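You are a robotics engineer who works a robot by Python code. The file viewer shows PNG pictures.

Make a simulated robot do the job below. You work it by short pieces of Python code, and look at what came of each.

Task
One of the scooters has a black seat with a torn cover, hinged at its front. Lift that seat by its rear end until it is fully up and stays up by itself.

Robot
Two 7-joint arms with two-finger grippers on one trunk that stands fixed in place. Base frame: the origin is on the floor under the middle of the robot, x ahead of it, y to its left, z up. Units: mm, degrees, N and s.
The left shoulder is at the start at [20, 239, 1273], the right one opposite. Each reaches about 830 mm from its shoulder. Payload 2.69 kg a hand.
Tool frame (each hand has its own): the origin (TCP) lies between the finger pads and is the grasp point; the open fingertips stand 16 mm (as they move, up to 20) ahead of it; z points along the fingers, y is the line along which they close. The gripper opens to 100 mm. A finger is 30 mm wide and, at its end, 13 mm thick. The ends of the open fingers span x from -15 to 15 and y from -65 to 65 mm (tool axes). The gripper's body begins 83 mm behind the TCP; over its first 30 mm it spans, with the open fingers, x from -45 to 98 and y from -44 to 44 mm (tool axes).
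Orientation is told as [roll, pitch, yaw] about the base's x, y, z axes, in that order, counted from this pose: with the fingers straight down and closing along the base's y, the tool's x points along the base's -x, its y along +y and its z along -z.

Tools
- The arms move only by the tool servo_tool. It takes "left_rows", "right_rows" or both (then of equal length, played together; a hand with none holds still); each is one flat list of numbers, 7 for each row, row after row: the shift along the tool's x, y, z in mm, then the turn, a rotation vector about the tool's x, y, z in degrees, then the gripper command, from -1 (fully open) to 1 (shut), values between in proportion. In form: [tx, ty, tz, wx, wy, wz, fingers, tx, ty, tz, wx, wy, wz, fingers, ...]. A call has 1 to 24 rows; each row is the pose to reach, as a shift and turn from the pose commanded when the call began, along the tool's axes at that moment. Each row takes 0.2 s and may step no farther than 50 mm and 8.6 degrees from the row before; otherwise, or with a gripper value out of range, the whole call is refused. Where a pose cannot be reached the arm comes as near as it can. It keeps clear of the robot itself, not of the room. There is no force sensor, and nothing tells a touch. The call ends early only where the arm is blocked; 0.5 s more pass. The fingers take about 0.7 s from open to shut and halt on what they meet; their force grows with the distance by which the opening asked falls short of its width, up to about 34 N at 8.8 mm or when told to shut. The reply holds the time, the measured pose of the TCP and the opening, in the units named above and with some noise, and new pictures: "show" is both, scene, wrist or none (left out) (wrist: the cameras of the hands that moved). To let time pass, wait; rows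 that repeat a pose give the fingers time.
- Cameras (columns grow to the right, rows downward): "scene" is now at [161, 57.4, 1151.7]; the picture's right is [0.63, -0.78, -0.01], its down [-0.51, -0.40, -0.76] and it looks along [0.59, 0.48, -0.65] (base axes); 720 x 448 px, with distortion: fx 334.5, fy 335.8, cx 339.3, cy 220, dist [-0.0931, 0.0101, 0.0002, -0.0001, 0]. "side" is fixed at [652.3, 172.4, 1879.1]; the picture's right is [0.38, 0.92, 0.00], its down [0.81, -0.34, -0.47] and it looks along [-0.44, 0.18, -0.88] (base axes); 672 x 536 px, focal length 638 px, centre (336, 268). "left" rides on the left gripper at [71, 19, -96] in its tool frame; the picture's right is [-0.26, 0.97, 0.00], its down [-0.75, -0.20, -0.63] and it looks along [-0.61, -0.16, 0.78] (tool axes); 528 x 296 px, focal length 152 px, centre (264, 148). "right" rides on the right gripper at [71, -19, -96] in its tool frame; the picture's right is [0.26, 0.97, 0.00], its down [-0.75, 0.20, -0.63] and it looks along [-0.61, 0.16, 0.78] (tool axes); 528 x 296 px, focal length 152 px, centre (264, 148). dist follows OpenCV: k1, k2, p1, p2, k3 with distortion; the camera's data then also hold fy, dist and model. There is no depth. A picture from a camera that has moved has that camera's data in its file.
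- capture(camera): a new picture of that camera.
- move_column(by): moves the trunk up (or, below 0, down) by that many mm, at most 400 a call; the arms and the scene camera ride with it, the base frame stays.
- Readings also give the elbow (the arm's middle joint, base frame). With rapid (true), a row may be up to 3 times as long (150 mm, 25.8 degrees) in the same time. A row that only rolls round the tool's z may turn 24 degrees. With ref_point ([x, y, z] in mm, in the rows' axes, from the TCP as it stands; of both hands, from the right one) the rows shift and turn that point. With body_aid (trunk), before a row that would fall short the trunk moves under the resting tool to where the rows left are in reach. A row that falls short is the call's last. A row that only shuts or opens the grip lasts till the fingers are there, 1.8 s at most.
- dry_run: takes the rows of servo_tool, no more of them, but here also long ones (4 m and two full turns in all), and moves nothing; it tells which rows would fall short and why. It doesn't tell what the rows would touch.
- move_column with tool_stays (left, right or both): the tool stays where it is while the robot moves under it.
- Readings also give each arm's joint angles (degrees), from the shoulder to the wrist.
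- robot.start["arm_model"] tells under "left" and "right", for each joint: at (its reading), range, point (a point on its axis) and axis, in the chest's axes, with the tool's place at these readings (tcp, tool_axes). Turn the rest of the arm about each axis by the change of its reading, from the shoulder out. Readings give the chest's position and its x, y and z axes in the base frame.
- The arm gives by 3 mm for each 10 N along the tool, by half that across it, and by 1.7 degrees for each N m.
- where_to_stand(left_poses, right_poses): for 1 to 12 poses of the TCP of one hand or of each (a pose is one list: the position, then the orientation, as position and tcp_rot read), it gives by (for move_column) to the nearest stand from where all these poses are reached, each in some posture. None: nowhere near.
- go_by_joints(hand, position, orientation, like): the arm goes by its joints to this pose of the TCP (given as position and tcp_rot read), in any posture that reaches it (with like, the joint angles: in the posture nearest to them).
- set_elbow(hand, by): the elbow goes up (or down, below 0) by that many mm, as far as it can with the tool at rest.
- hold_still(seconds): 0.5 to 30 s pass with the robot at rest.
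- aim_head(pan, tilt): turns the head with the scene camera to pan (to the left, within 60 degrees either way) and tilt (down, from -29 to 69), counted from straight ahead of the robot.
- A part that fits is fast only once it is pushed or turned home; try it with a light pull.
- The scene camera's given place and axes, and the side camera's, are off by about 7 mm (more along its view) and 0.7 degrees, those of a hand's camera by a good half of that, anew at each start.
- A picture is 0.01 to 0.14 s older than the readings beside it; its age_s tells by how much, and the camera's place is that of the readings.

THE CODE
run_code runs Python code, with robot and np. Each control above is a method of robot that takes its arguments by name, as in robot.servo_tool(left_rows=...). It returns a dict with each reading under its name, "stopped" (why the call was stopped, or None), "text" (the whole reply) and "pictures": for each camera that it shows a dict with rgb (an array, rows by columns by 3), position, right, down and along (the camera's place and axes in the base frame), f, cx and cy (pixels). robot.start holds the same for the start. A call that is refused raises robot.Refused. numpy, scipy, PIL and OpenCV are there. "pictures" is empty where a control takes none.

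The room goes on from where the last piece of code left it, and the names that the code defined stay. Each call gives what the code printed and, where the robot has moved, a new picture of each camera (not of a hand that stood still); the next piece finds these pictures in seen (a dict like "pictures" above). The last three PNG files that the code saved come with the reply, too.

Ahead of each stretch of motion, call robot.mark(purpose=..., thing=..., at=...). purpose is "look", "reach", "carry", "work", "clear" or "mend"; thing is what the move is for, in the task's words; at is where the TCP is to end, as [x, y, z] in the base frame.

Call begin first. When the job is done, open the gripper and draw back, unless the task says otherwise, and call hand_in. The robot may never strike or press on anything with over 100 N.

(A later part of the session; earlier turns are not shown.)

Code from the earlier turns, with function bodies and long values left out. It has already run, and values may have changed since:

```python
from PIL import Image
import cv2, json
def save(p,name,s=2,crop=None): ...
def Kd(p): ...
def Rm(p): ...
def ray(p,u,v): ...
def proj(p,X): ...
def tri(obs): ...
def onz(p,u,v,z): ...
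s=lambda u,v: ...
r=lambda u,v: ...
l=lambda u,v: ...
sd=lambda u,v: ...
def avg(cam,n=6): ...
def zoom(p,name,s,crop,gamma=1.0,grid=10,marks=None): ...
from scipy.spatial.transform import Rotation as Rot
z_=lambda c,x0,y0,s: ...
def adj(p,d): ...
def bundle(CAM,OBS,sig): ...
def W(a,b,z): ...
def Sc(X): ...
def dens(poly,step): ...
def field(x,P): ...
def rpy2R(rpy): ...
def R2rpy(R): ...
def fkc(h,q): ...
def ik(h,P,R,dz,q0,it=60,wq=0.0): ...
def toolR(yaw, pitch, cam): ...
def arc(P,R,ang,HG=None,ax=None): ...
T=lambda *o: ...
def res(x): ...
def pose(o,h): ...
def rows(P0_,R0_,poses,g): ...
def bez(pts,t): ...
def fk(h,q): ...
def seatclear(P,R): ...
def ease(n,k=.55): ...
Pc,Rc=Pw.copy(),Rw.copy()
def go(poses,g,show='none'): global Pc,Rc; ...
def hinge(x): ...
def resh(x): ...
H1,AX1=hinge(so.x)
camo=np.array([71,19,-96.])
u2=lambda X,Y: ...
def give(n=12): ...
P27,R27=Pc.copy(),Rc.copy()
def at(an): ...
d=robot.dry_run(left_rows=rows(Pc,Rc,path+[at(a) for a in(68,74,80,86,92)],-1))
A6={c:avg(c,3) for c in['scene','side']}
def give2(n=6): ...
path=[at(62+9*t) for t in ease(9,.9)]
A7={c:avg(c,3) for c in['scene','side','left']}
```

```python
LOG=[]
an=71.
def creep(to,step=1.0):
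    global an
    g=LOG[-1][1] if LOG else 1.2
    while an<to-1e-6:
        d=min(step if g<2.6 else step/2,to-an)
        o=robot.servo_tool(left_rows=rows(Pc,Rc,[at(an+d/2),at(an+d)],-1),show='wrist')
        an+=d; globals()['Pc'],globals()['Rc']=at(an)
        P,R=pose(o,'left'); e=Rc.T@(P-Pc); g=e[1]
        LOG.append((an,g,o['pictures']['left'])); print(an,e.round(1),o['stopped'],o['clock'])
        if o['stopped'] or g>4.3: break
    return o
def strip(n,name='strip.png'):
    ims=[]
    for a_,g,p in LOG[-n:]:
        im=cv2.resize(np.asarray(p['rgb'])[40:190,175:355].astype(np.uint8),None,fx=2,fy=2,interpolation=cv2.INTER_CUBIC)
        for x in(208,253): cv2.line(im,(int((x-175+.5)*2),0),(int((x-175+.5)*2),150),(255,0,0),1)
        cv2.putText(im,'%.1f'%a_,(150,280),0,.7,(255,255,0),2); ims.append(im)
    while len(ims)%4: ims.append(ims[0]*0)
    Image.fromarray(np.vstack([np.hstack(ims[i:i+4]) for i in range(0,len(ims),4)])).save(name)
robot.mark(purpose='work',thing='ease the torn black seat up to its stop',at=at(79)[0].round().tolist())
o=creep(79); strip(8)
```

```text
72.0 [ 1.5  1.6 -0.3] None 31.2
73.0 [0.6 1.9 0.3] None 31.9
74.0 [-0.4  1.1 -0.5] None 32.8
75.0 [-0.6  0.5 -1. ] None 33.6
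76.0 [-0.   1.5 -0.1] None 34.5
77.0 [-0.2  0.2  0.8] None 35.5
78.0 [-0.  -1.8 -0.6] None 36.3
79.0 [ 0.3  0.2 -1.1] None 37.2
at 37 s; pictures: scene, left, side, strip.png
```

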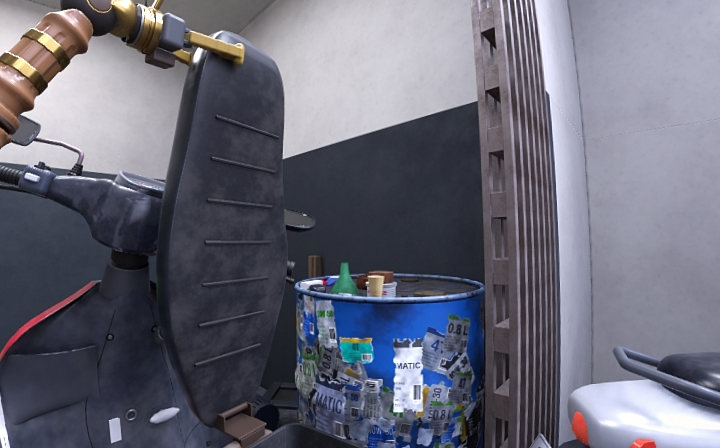

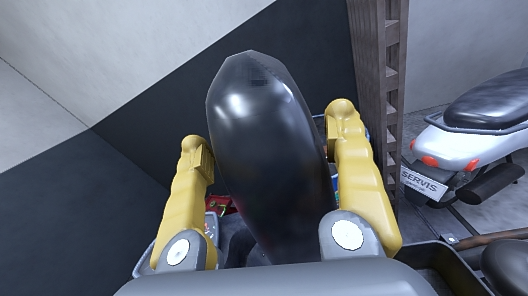

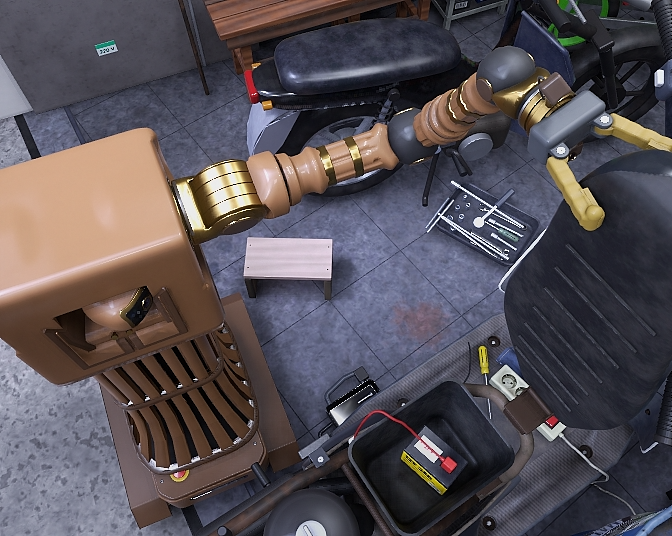

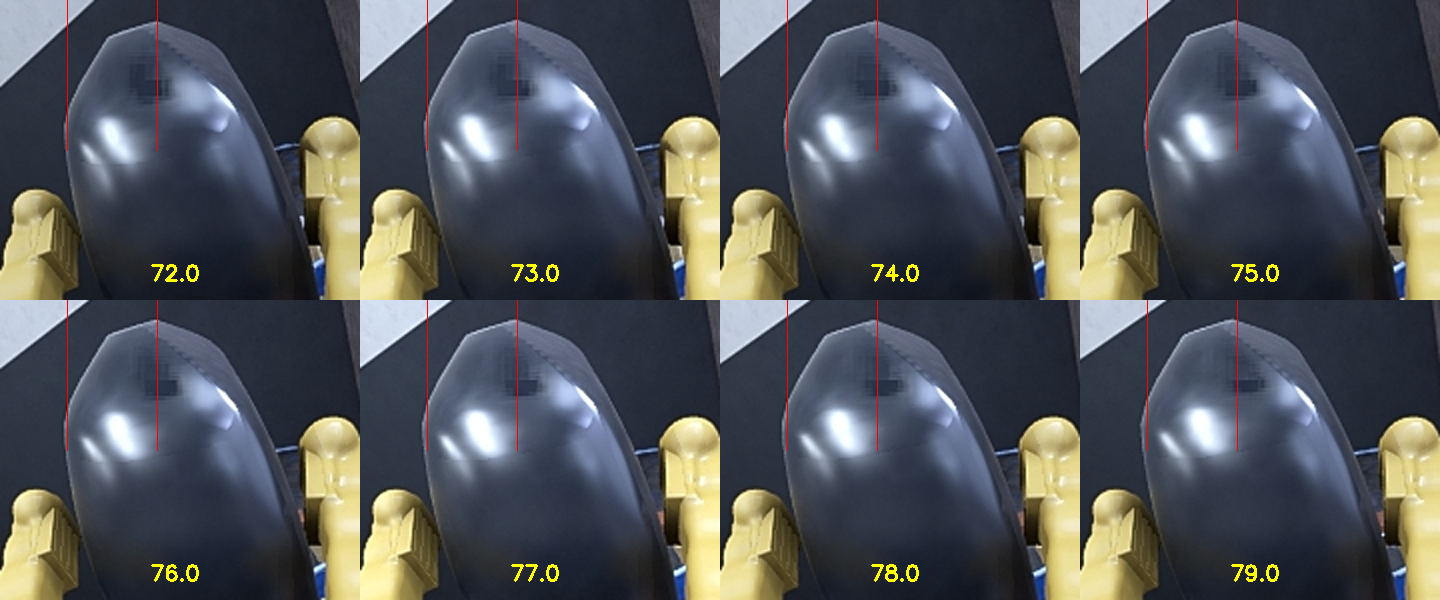

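```python
def at(an):
    P,R=arc(P27,R27,an-27.1,H1,AX1)
    return P+R[:,0]*np.clip((an-79)*2,0,10),R
robot.mark(purpose='work',thing='ease the torn black seat up to its stop',at=at(84)[0].round().tolist())
o=creep(83); strip(8)
```

```text
80.0 [-0.9 -0.3 -0.4] None 37.9
81.0 [ 0.4  0.2 -0.7] None 38.8
82.0 [-0.3 -1.4  0.1] None 39.8
83.0 [ 0.5  0.5 -0. ] None 40.7
at 41 s; pictures: scene, left, side, strip.png
```

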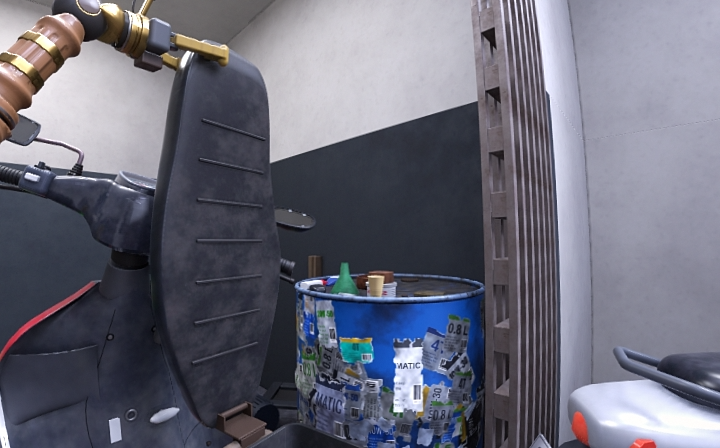

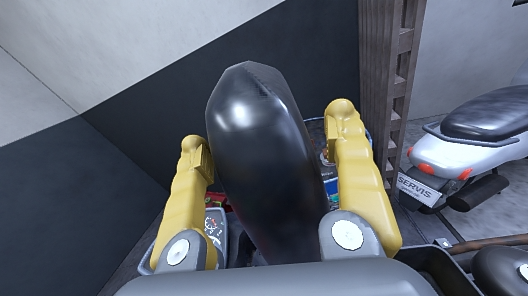

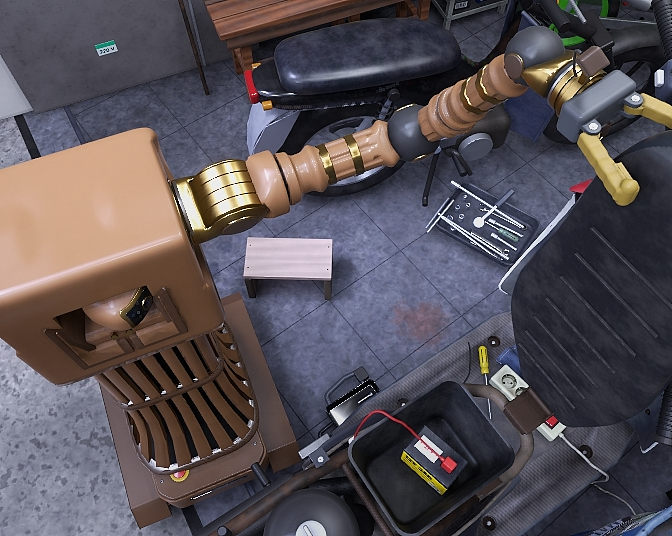

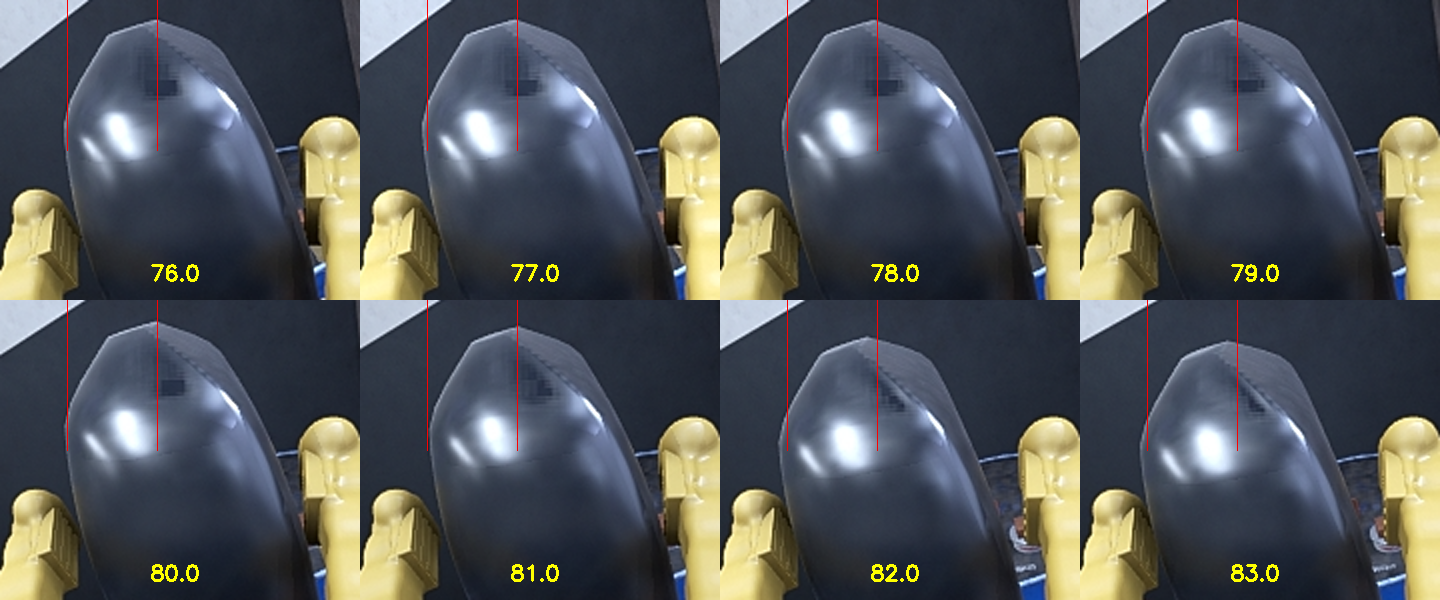

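```python
def edges(p):
    g=np.asarray(p['rgb'],float).mean(2)
    r1_=g[106:114,196:222].mean(0); r2_=g[84:90,278:306].mean(0)
    return 196.5+np.argmax(np.diff(r1_)),278.5+np.argmin(np.diff(r2_))
print([(a_,edges(p)) for a_,g,p in LOG[-5:]])
print(robot.dry_run(left_rows=rows(Pc,Rc,[at(a) for a in(85,88,91,94,97,100)],-1))['text'])
robot.mark(purpose='work',thing='ease the torn black seat up to its stop',at=at(87)[0].round().tolist())
while an<88:
    o=creep(an+1.3,1.3); e=edges(LOG[-1][2]); print('   edges',e)
    if o['stopped'] or LOG[-1][1]>2.6 or e[0]>209: break
strip(8)
```

```text
[(79.0, (np.float64(205.5), np.float64(287.5))), (80.0, (np.float64(207.5), np.float64(289.5))), (81.0, (np.float64(209.5), np.float64(287.5))), (82.0, (np.float64(204.5), np.float64(289.5))), (83.0, (np.float64(205.5), np.float64(288.5)))]
left hand would fall short: row 6 (row 6: the arm is stretched; short by 34.0 mm and 3.0 degrees; the last pose is in reach with the trunk moved by 100.0 mm; with body_aid the robot looks for a place from which the rows are in reach)
84.3 [-0.4  1.1  1.2] None 41.5
   edges (np.float64(207.5), np.float64(290.5))
85.6 [ 1.4 10.4  0.9] None 42.5
   edges (np.float64(212.5), np.float64(294.5))
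at 43 s; pictures: scene, right, left, side, strip.png
```

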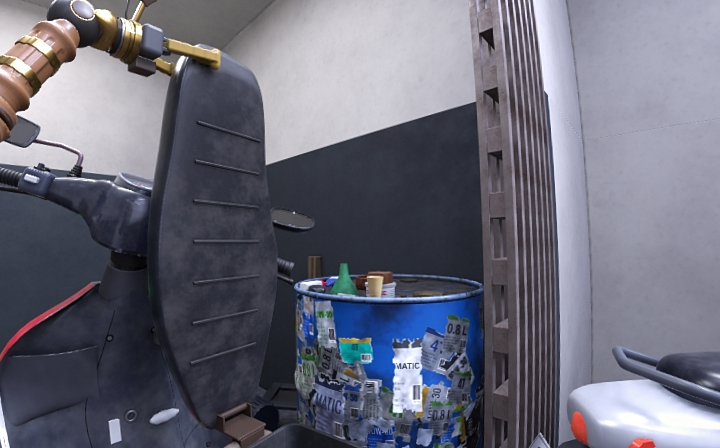

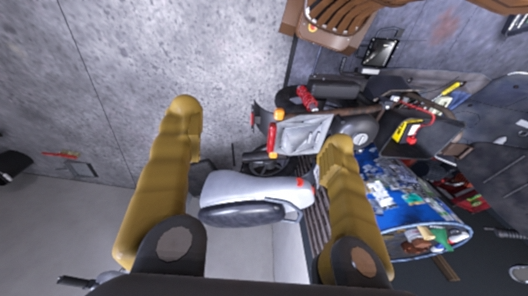

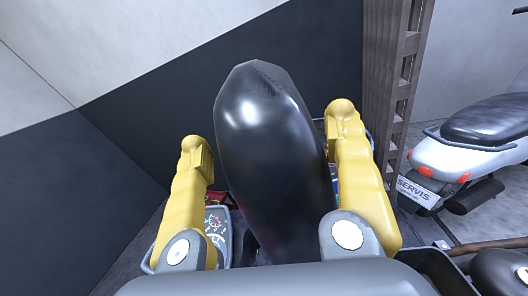

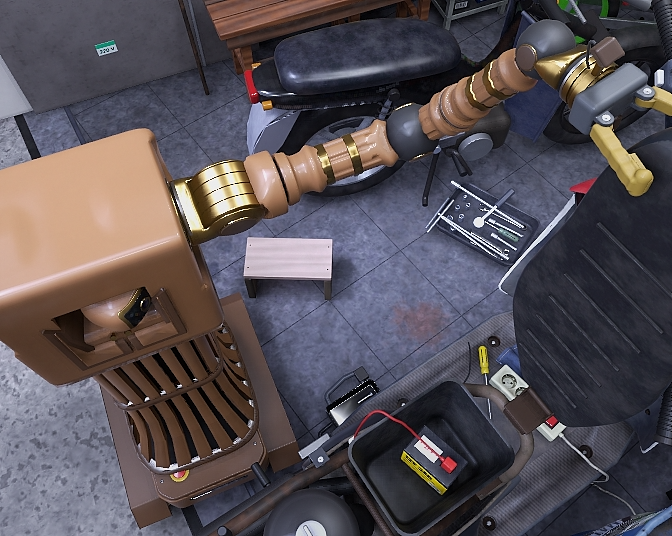

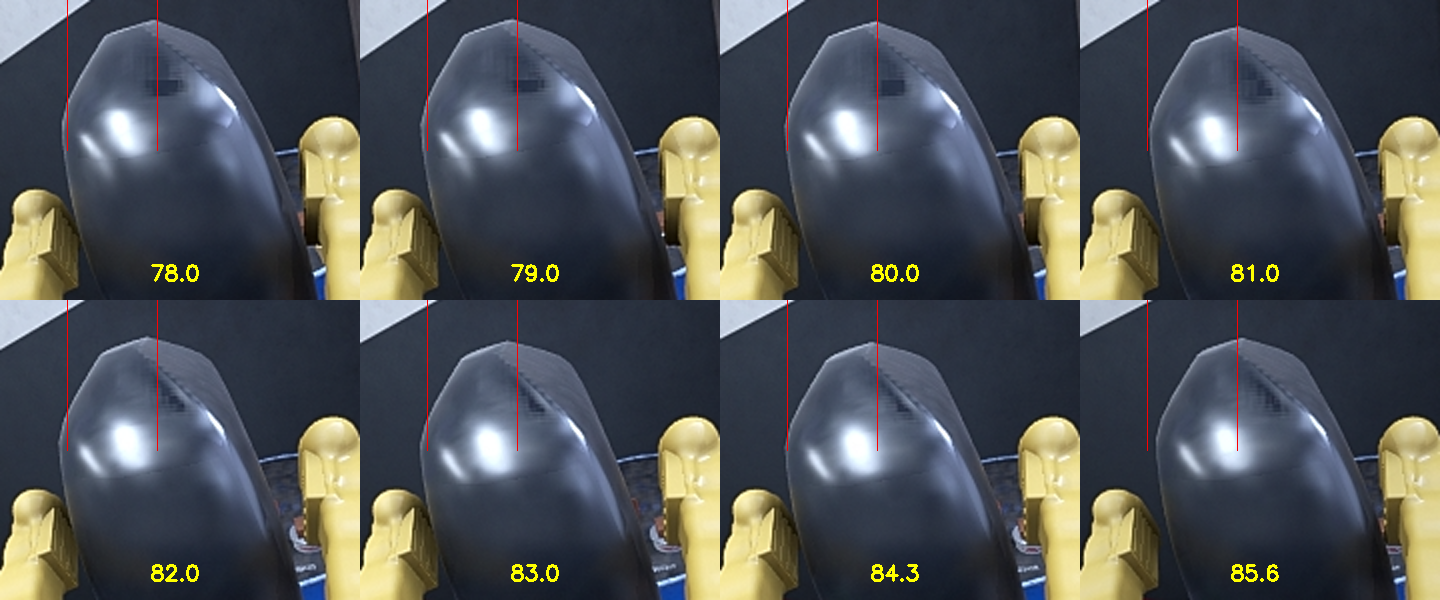

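```python
Pm,Rm_=at(84.35)
out=[at(84.9),(Pm,Rm_),(Pm-Rm_[:,2]*3,Rm_)]
for t in ease(9,.8):
    s_=3+137*t
    out.append((Pm-Rm_[:,2]*s_+Rm_[:,1]*30*max(0,(s_-75)/65)**2,Rm_))
d=robot.dry_run(left_rows=rows(Pc,Rc,out,-1)); print(d['text'])
assert 'every row' in d['text']
robot.mark(purpose='clear',thing='torn black seat',at=out[-1][0].round().tolist())
o=go(out,-1)
B1={c:avg(c,2) for c in['scene','side','left']}
robot.hold_still(seconds=3)
B2={c:avg(c,2) for c in['scene','side','left']}
pressed=seen
def shift(a,b,box):
    x0,y0,x1,y1=box; f=lambda p:np.asarray(p['rgb'],np.float32).mean(2)[y0:y1,x0:x1].astype(np.float32)
    return np.round(cv2.phaseCorrelate(f(a),f(b),cv2.createHanningWindow((x1-x0,y1-y0),cv2.CV_32F))[0],2)
print('ribs, pressed -> free',shift(pressed['side'],B1['side'],(540,240,660,380)),'free -> 3 s later',shift(B1['side'],B2['side'],(540,240,660,380)))
zoom(B2['scene'],'s.png',2,(0,0,720,448),.7,0)
```

```text
every row is in reach
stopped None | tcp [ 251.   630.3 1307.3] [ 764.9 -182.2 1307.3] err tool [ 0.2  0.6 -0. ] [-0.2 -0.3 -0.1] open 100.0 q [154.7, 99.5, 109.8, 98.9, 81.9, 80.1, -3.5] elbow [-0.3, 561.5, 1002.0] chest [18.5, -0.4, 1019.3]
ribs, pressed -> free [0.02 0.02] free -> 3 s later [ 0.02 -0.01]
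at 49 s; pictures: scene, right, left, side, s.png
```

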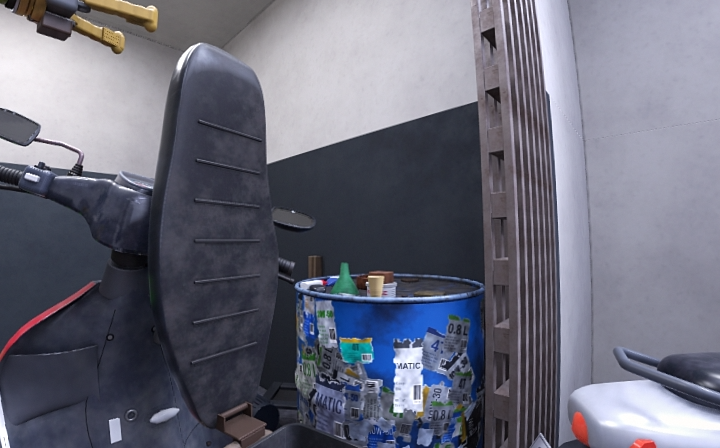

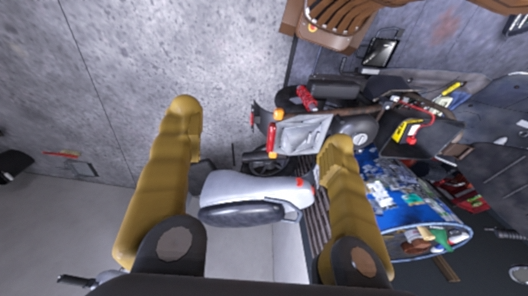

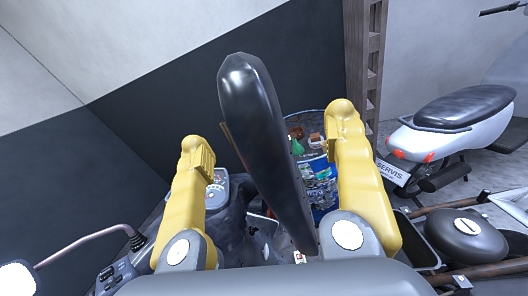

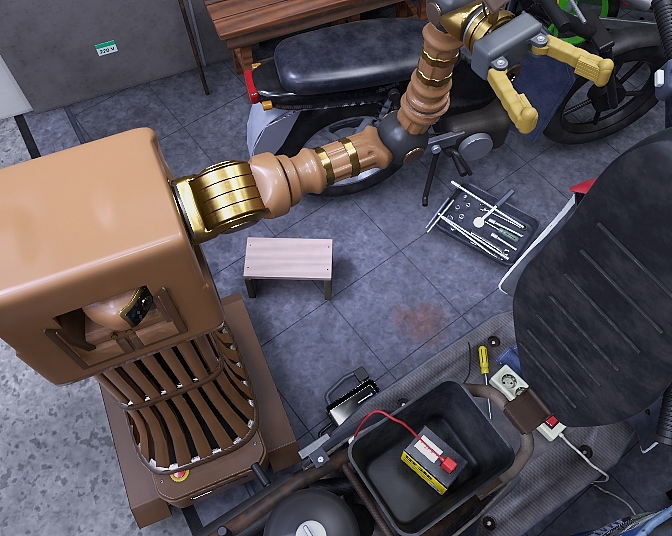

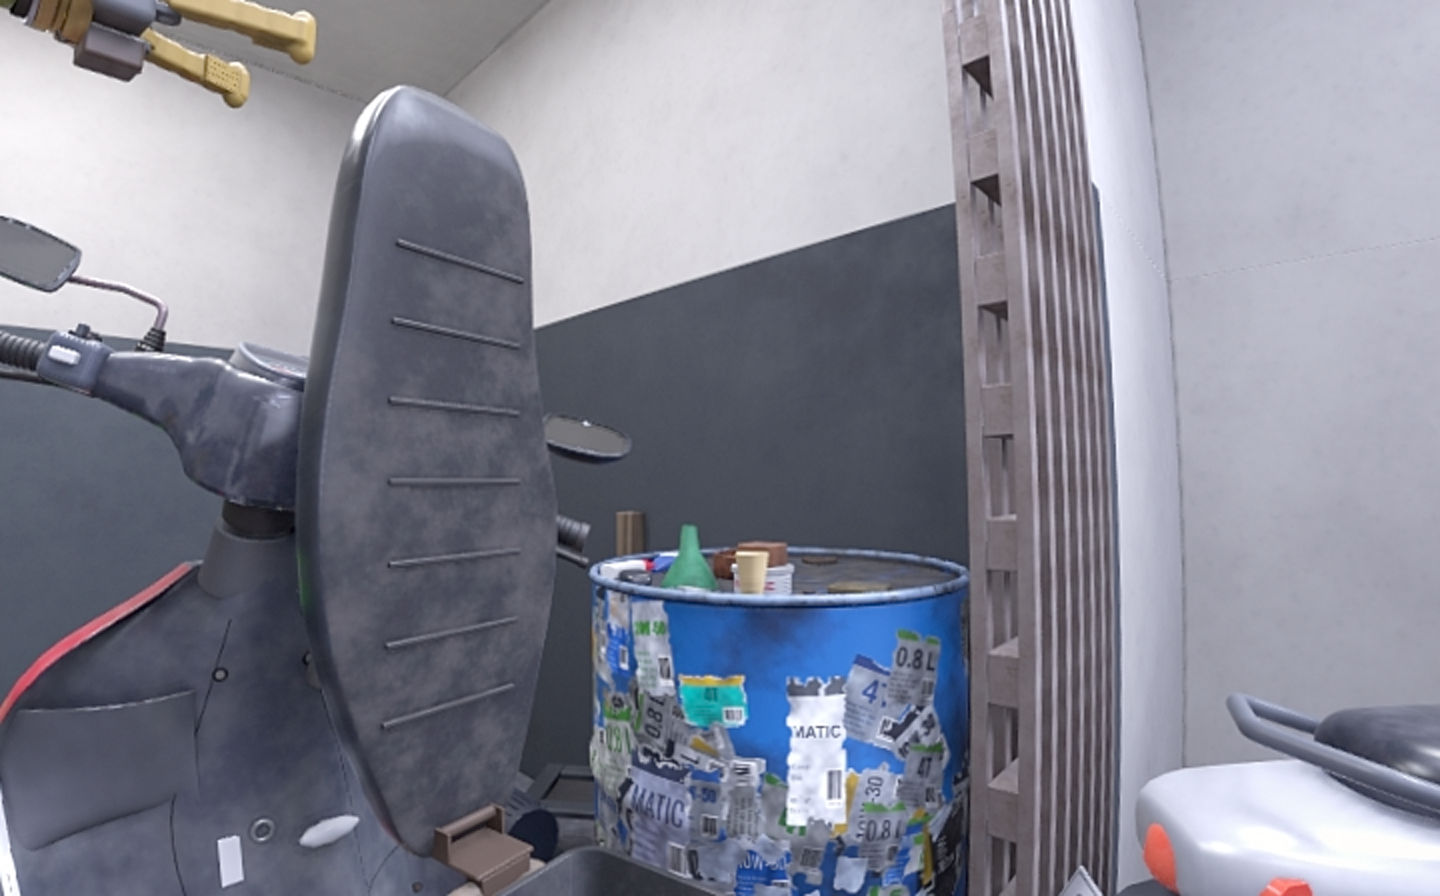

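Request:
hand_in()

```text
Handed in.
```

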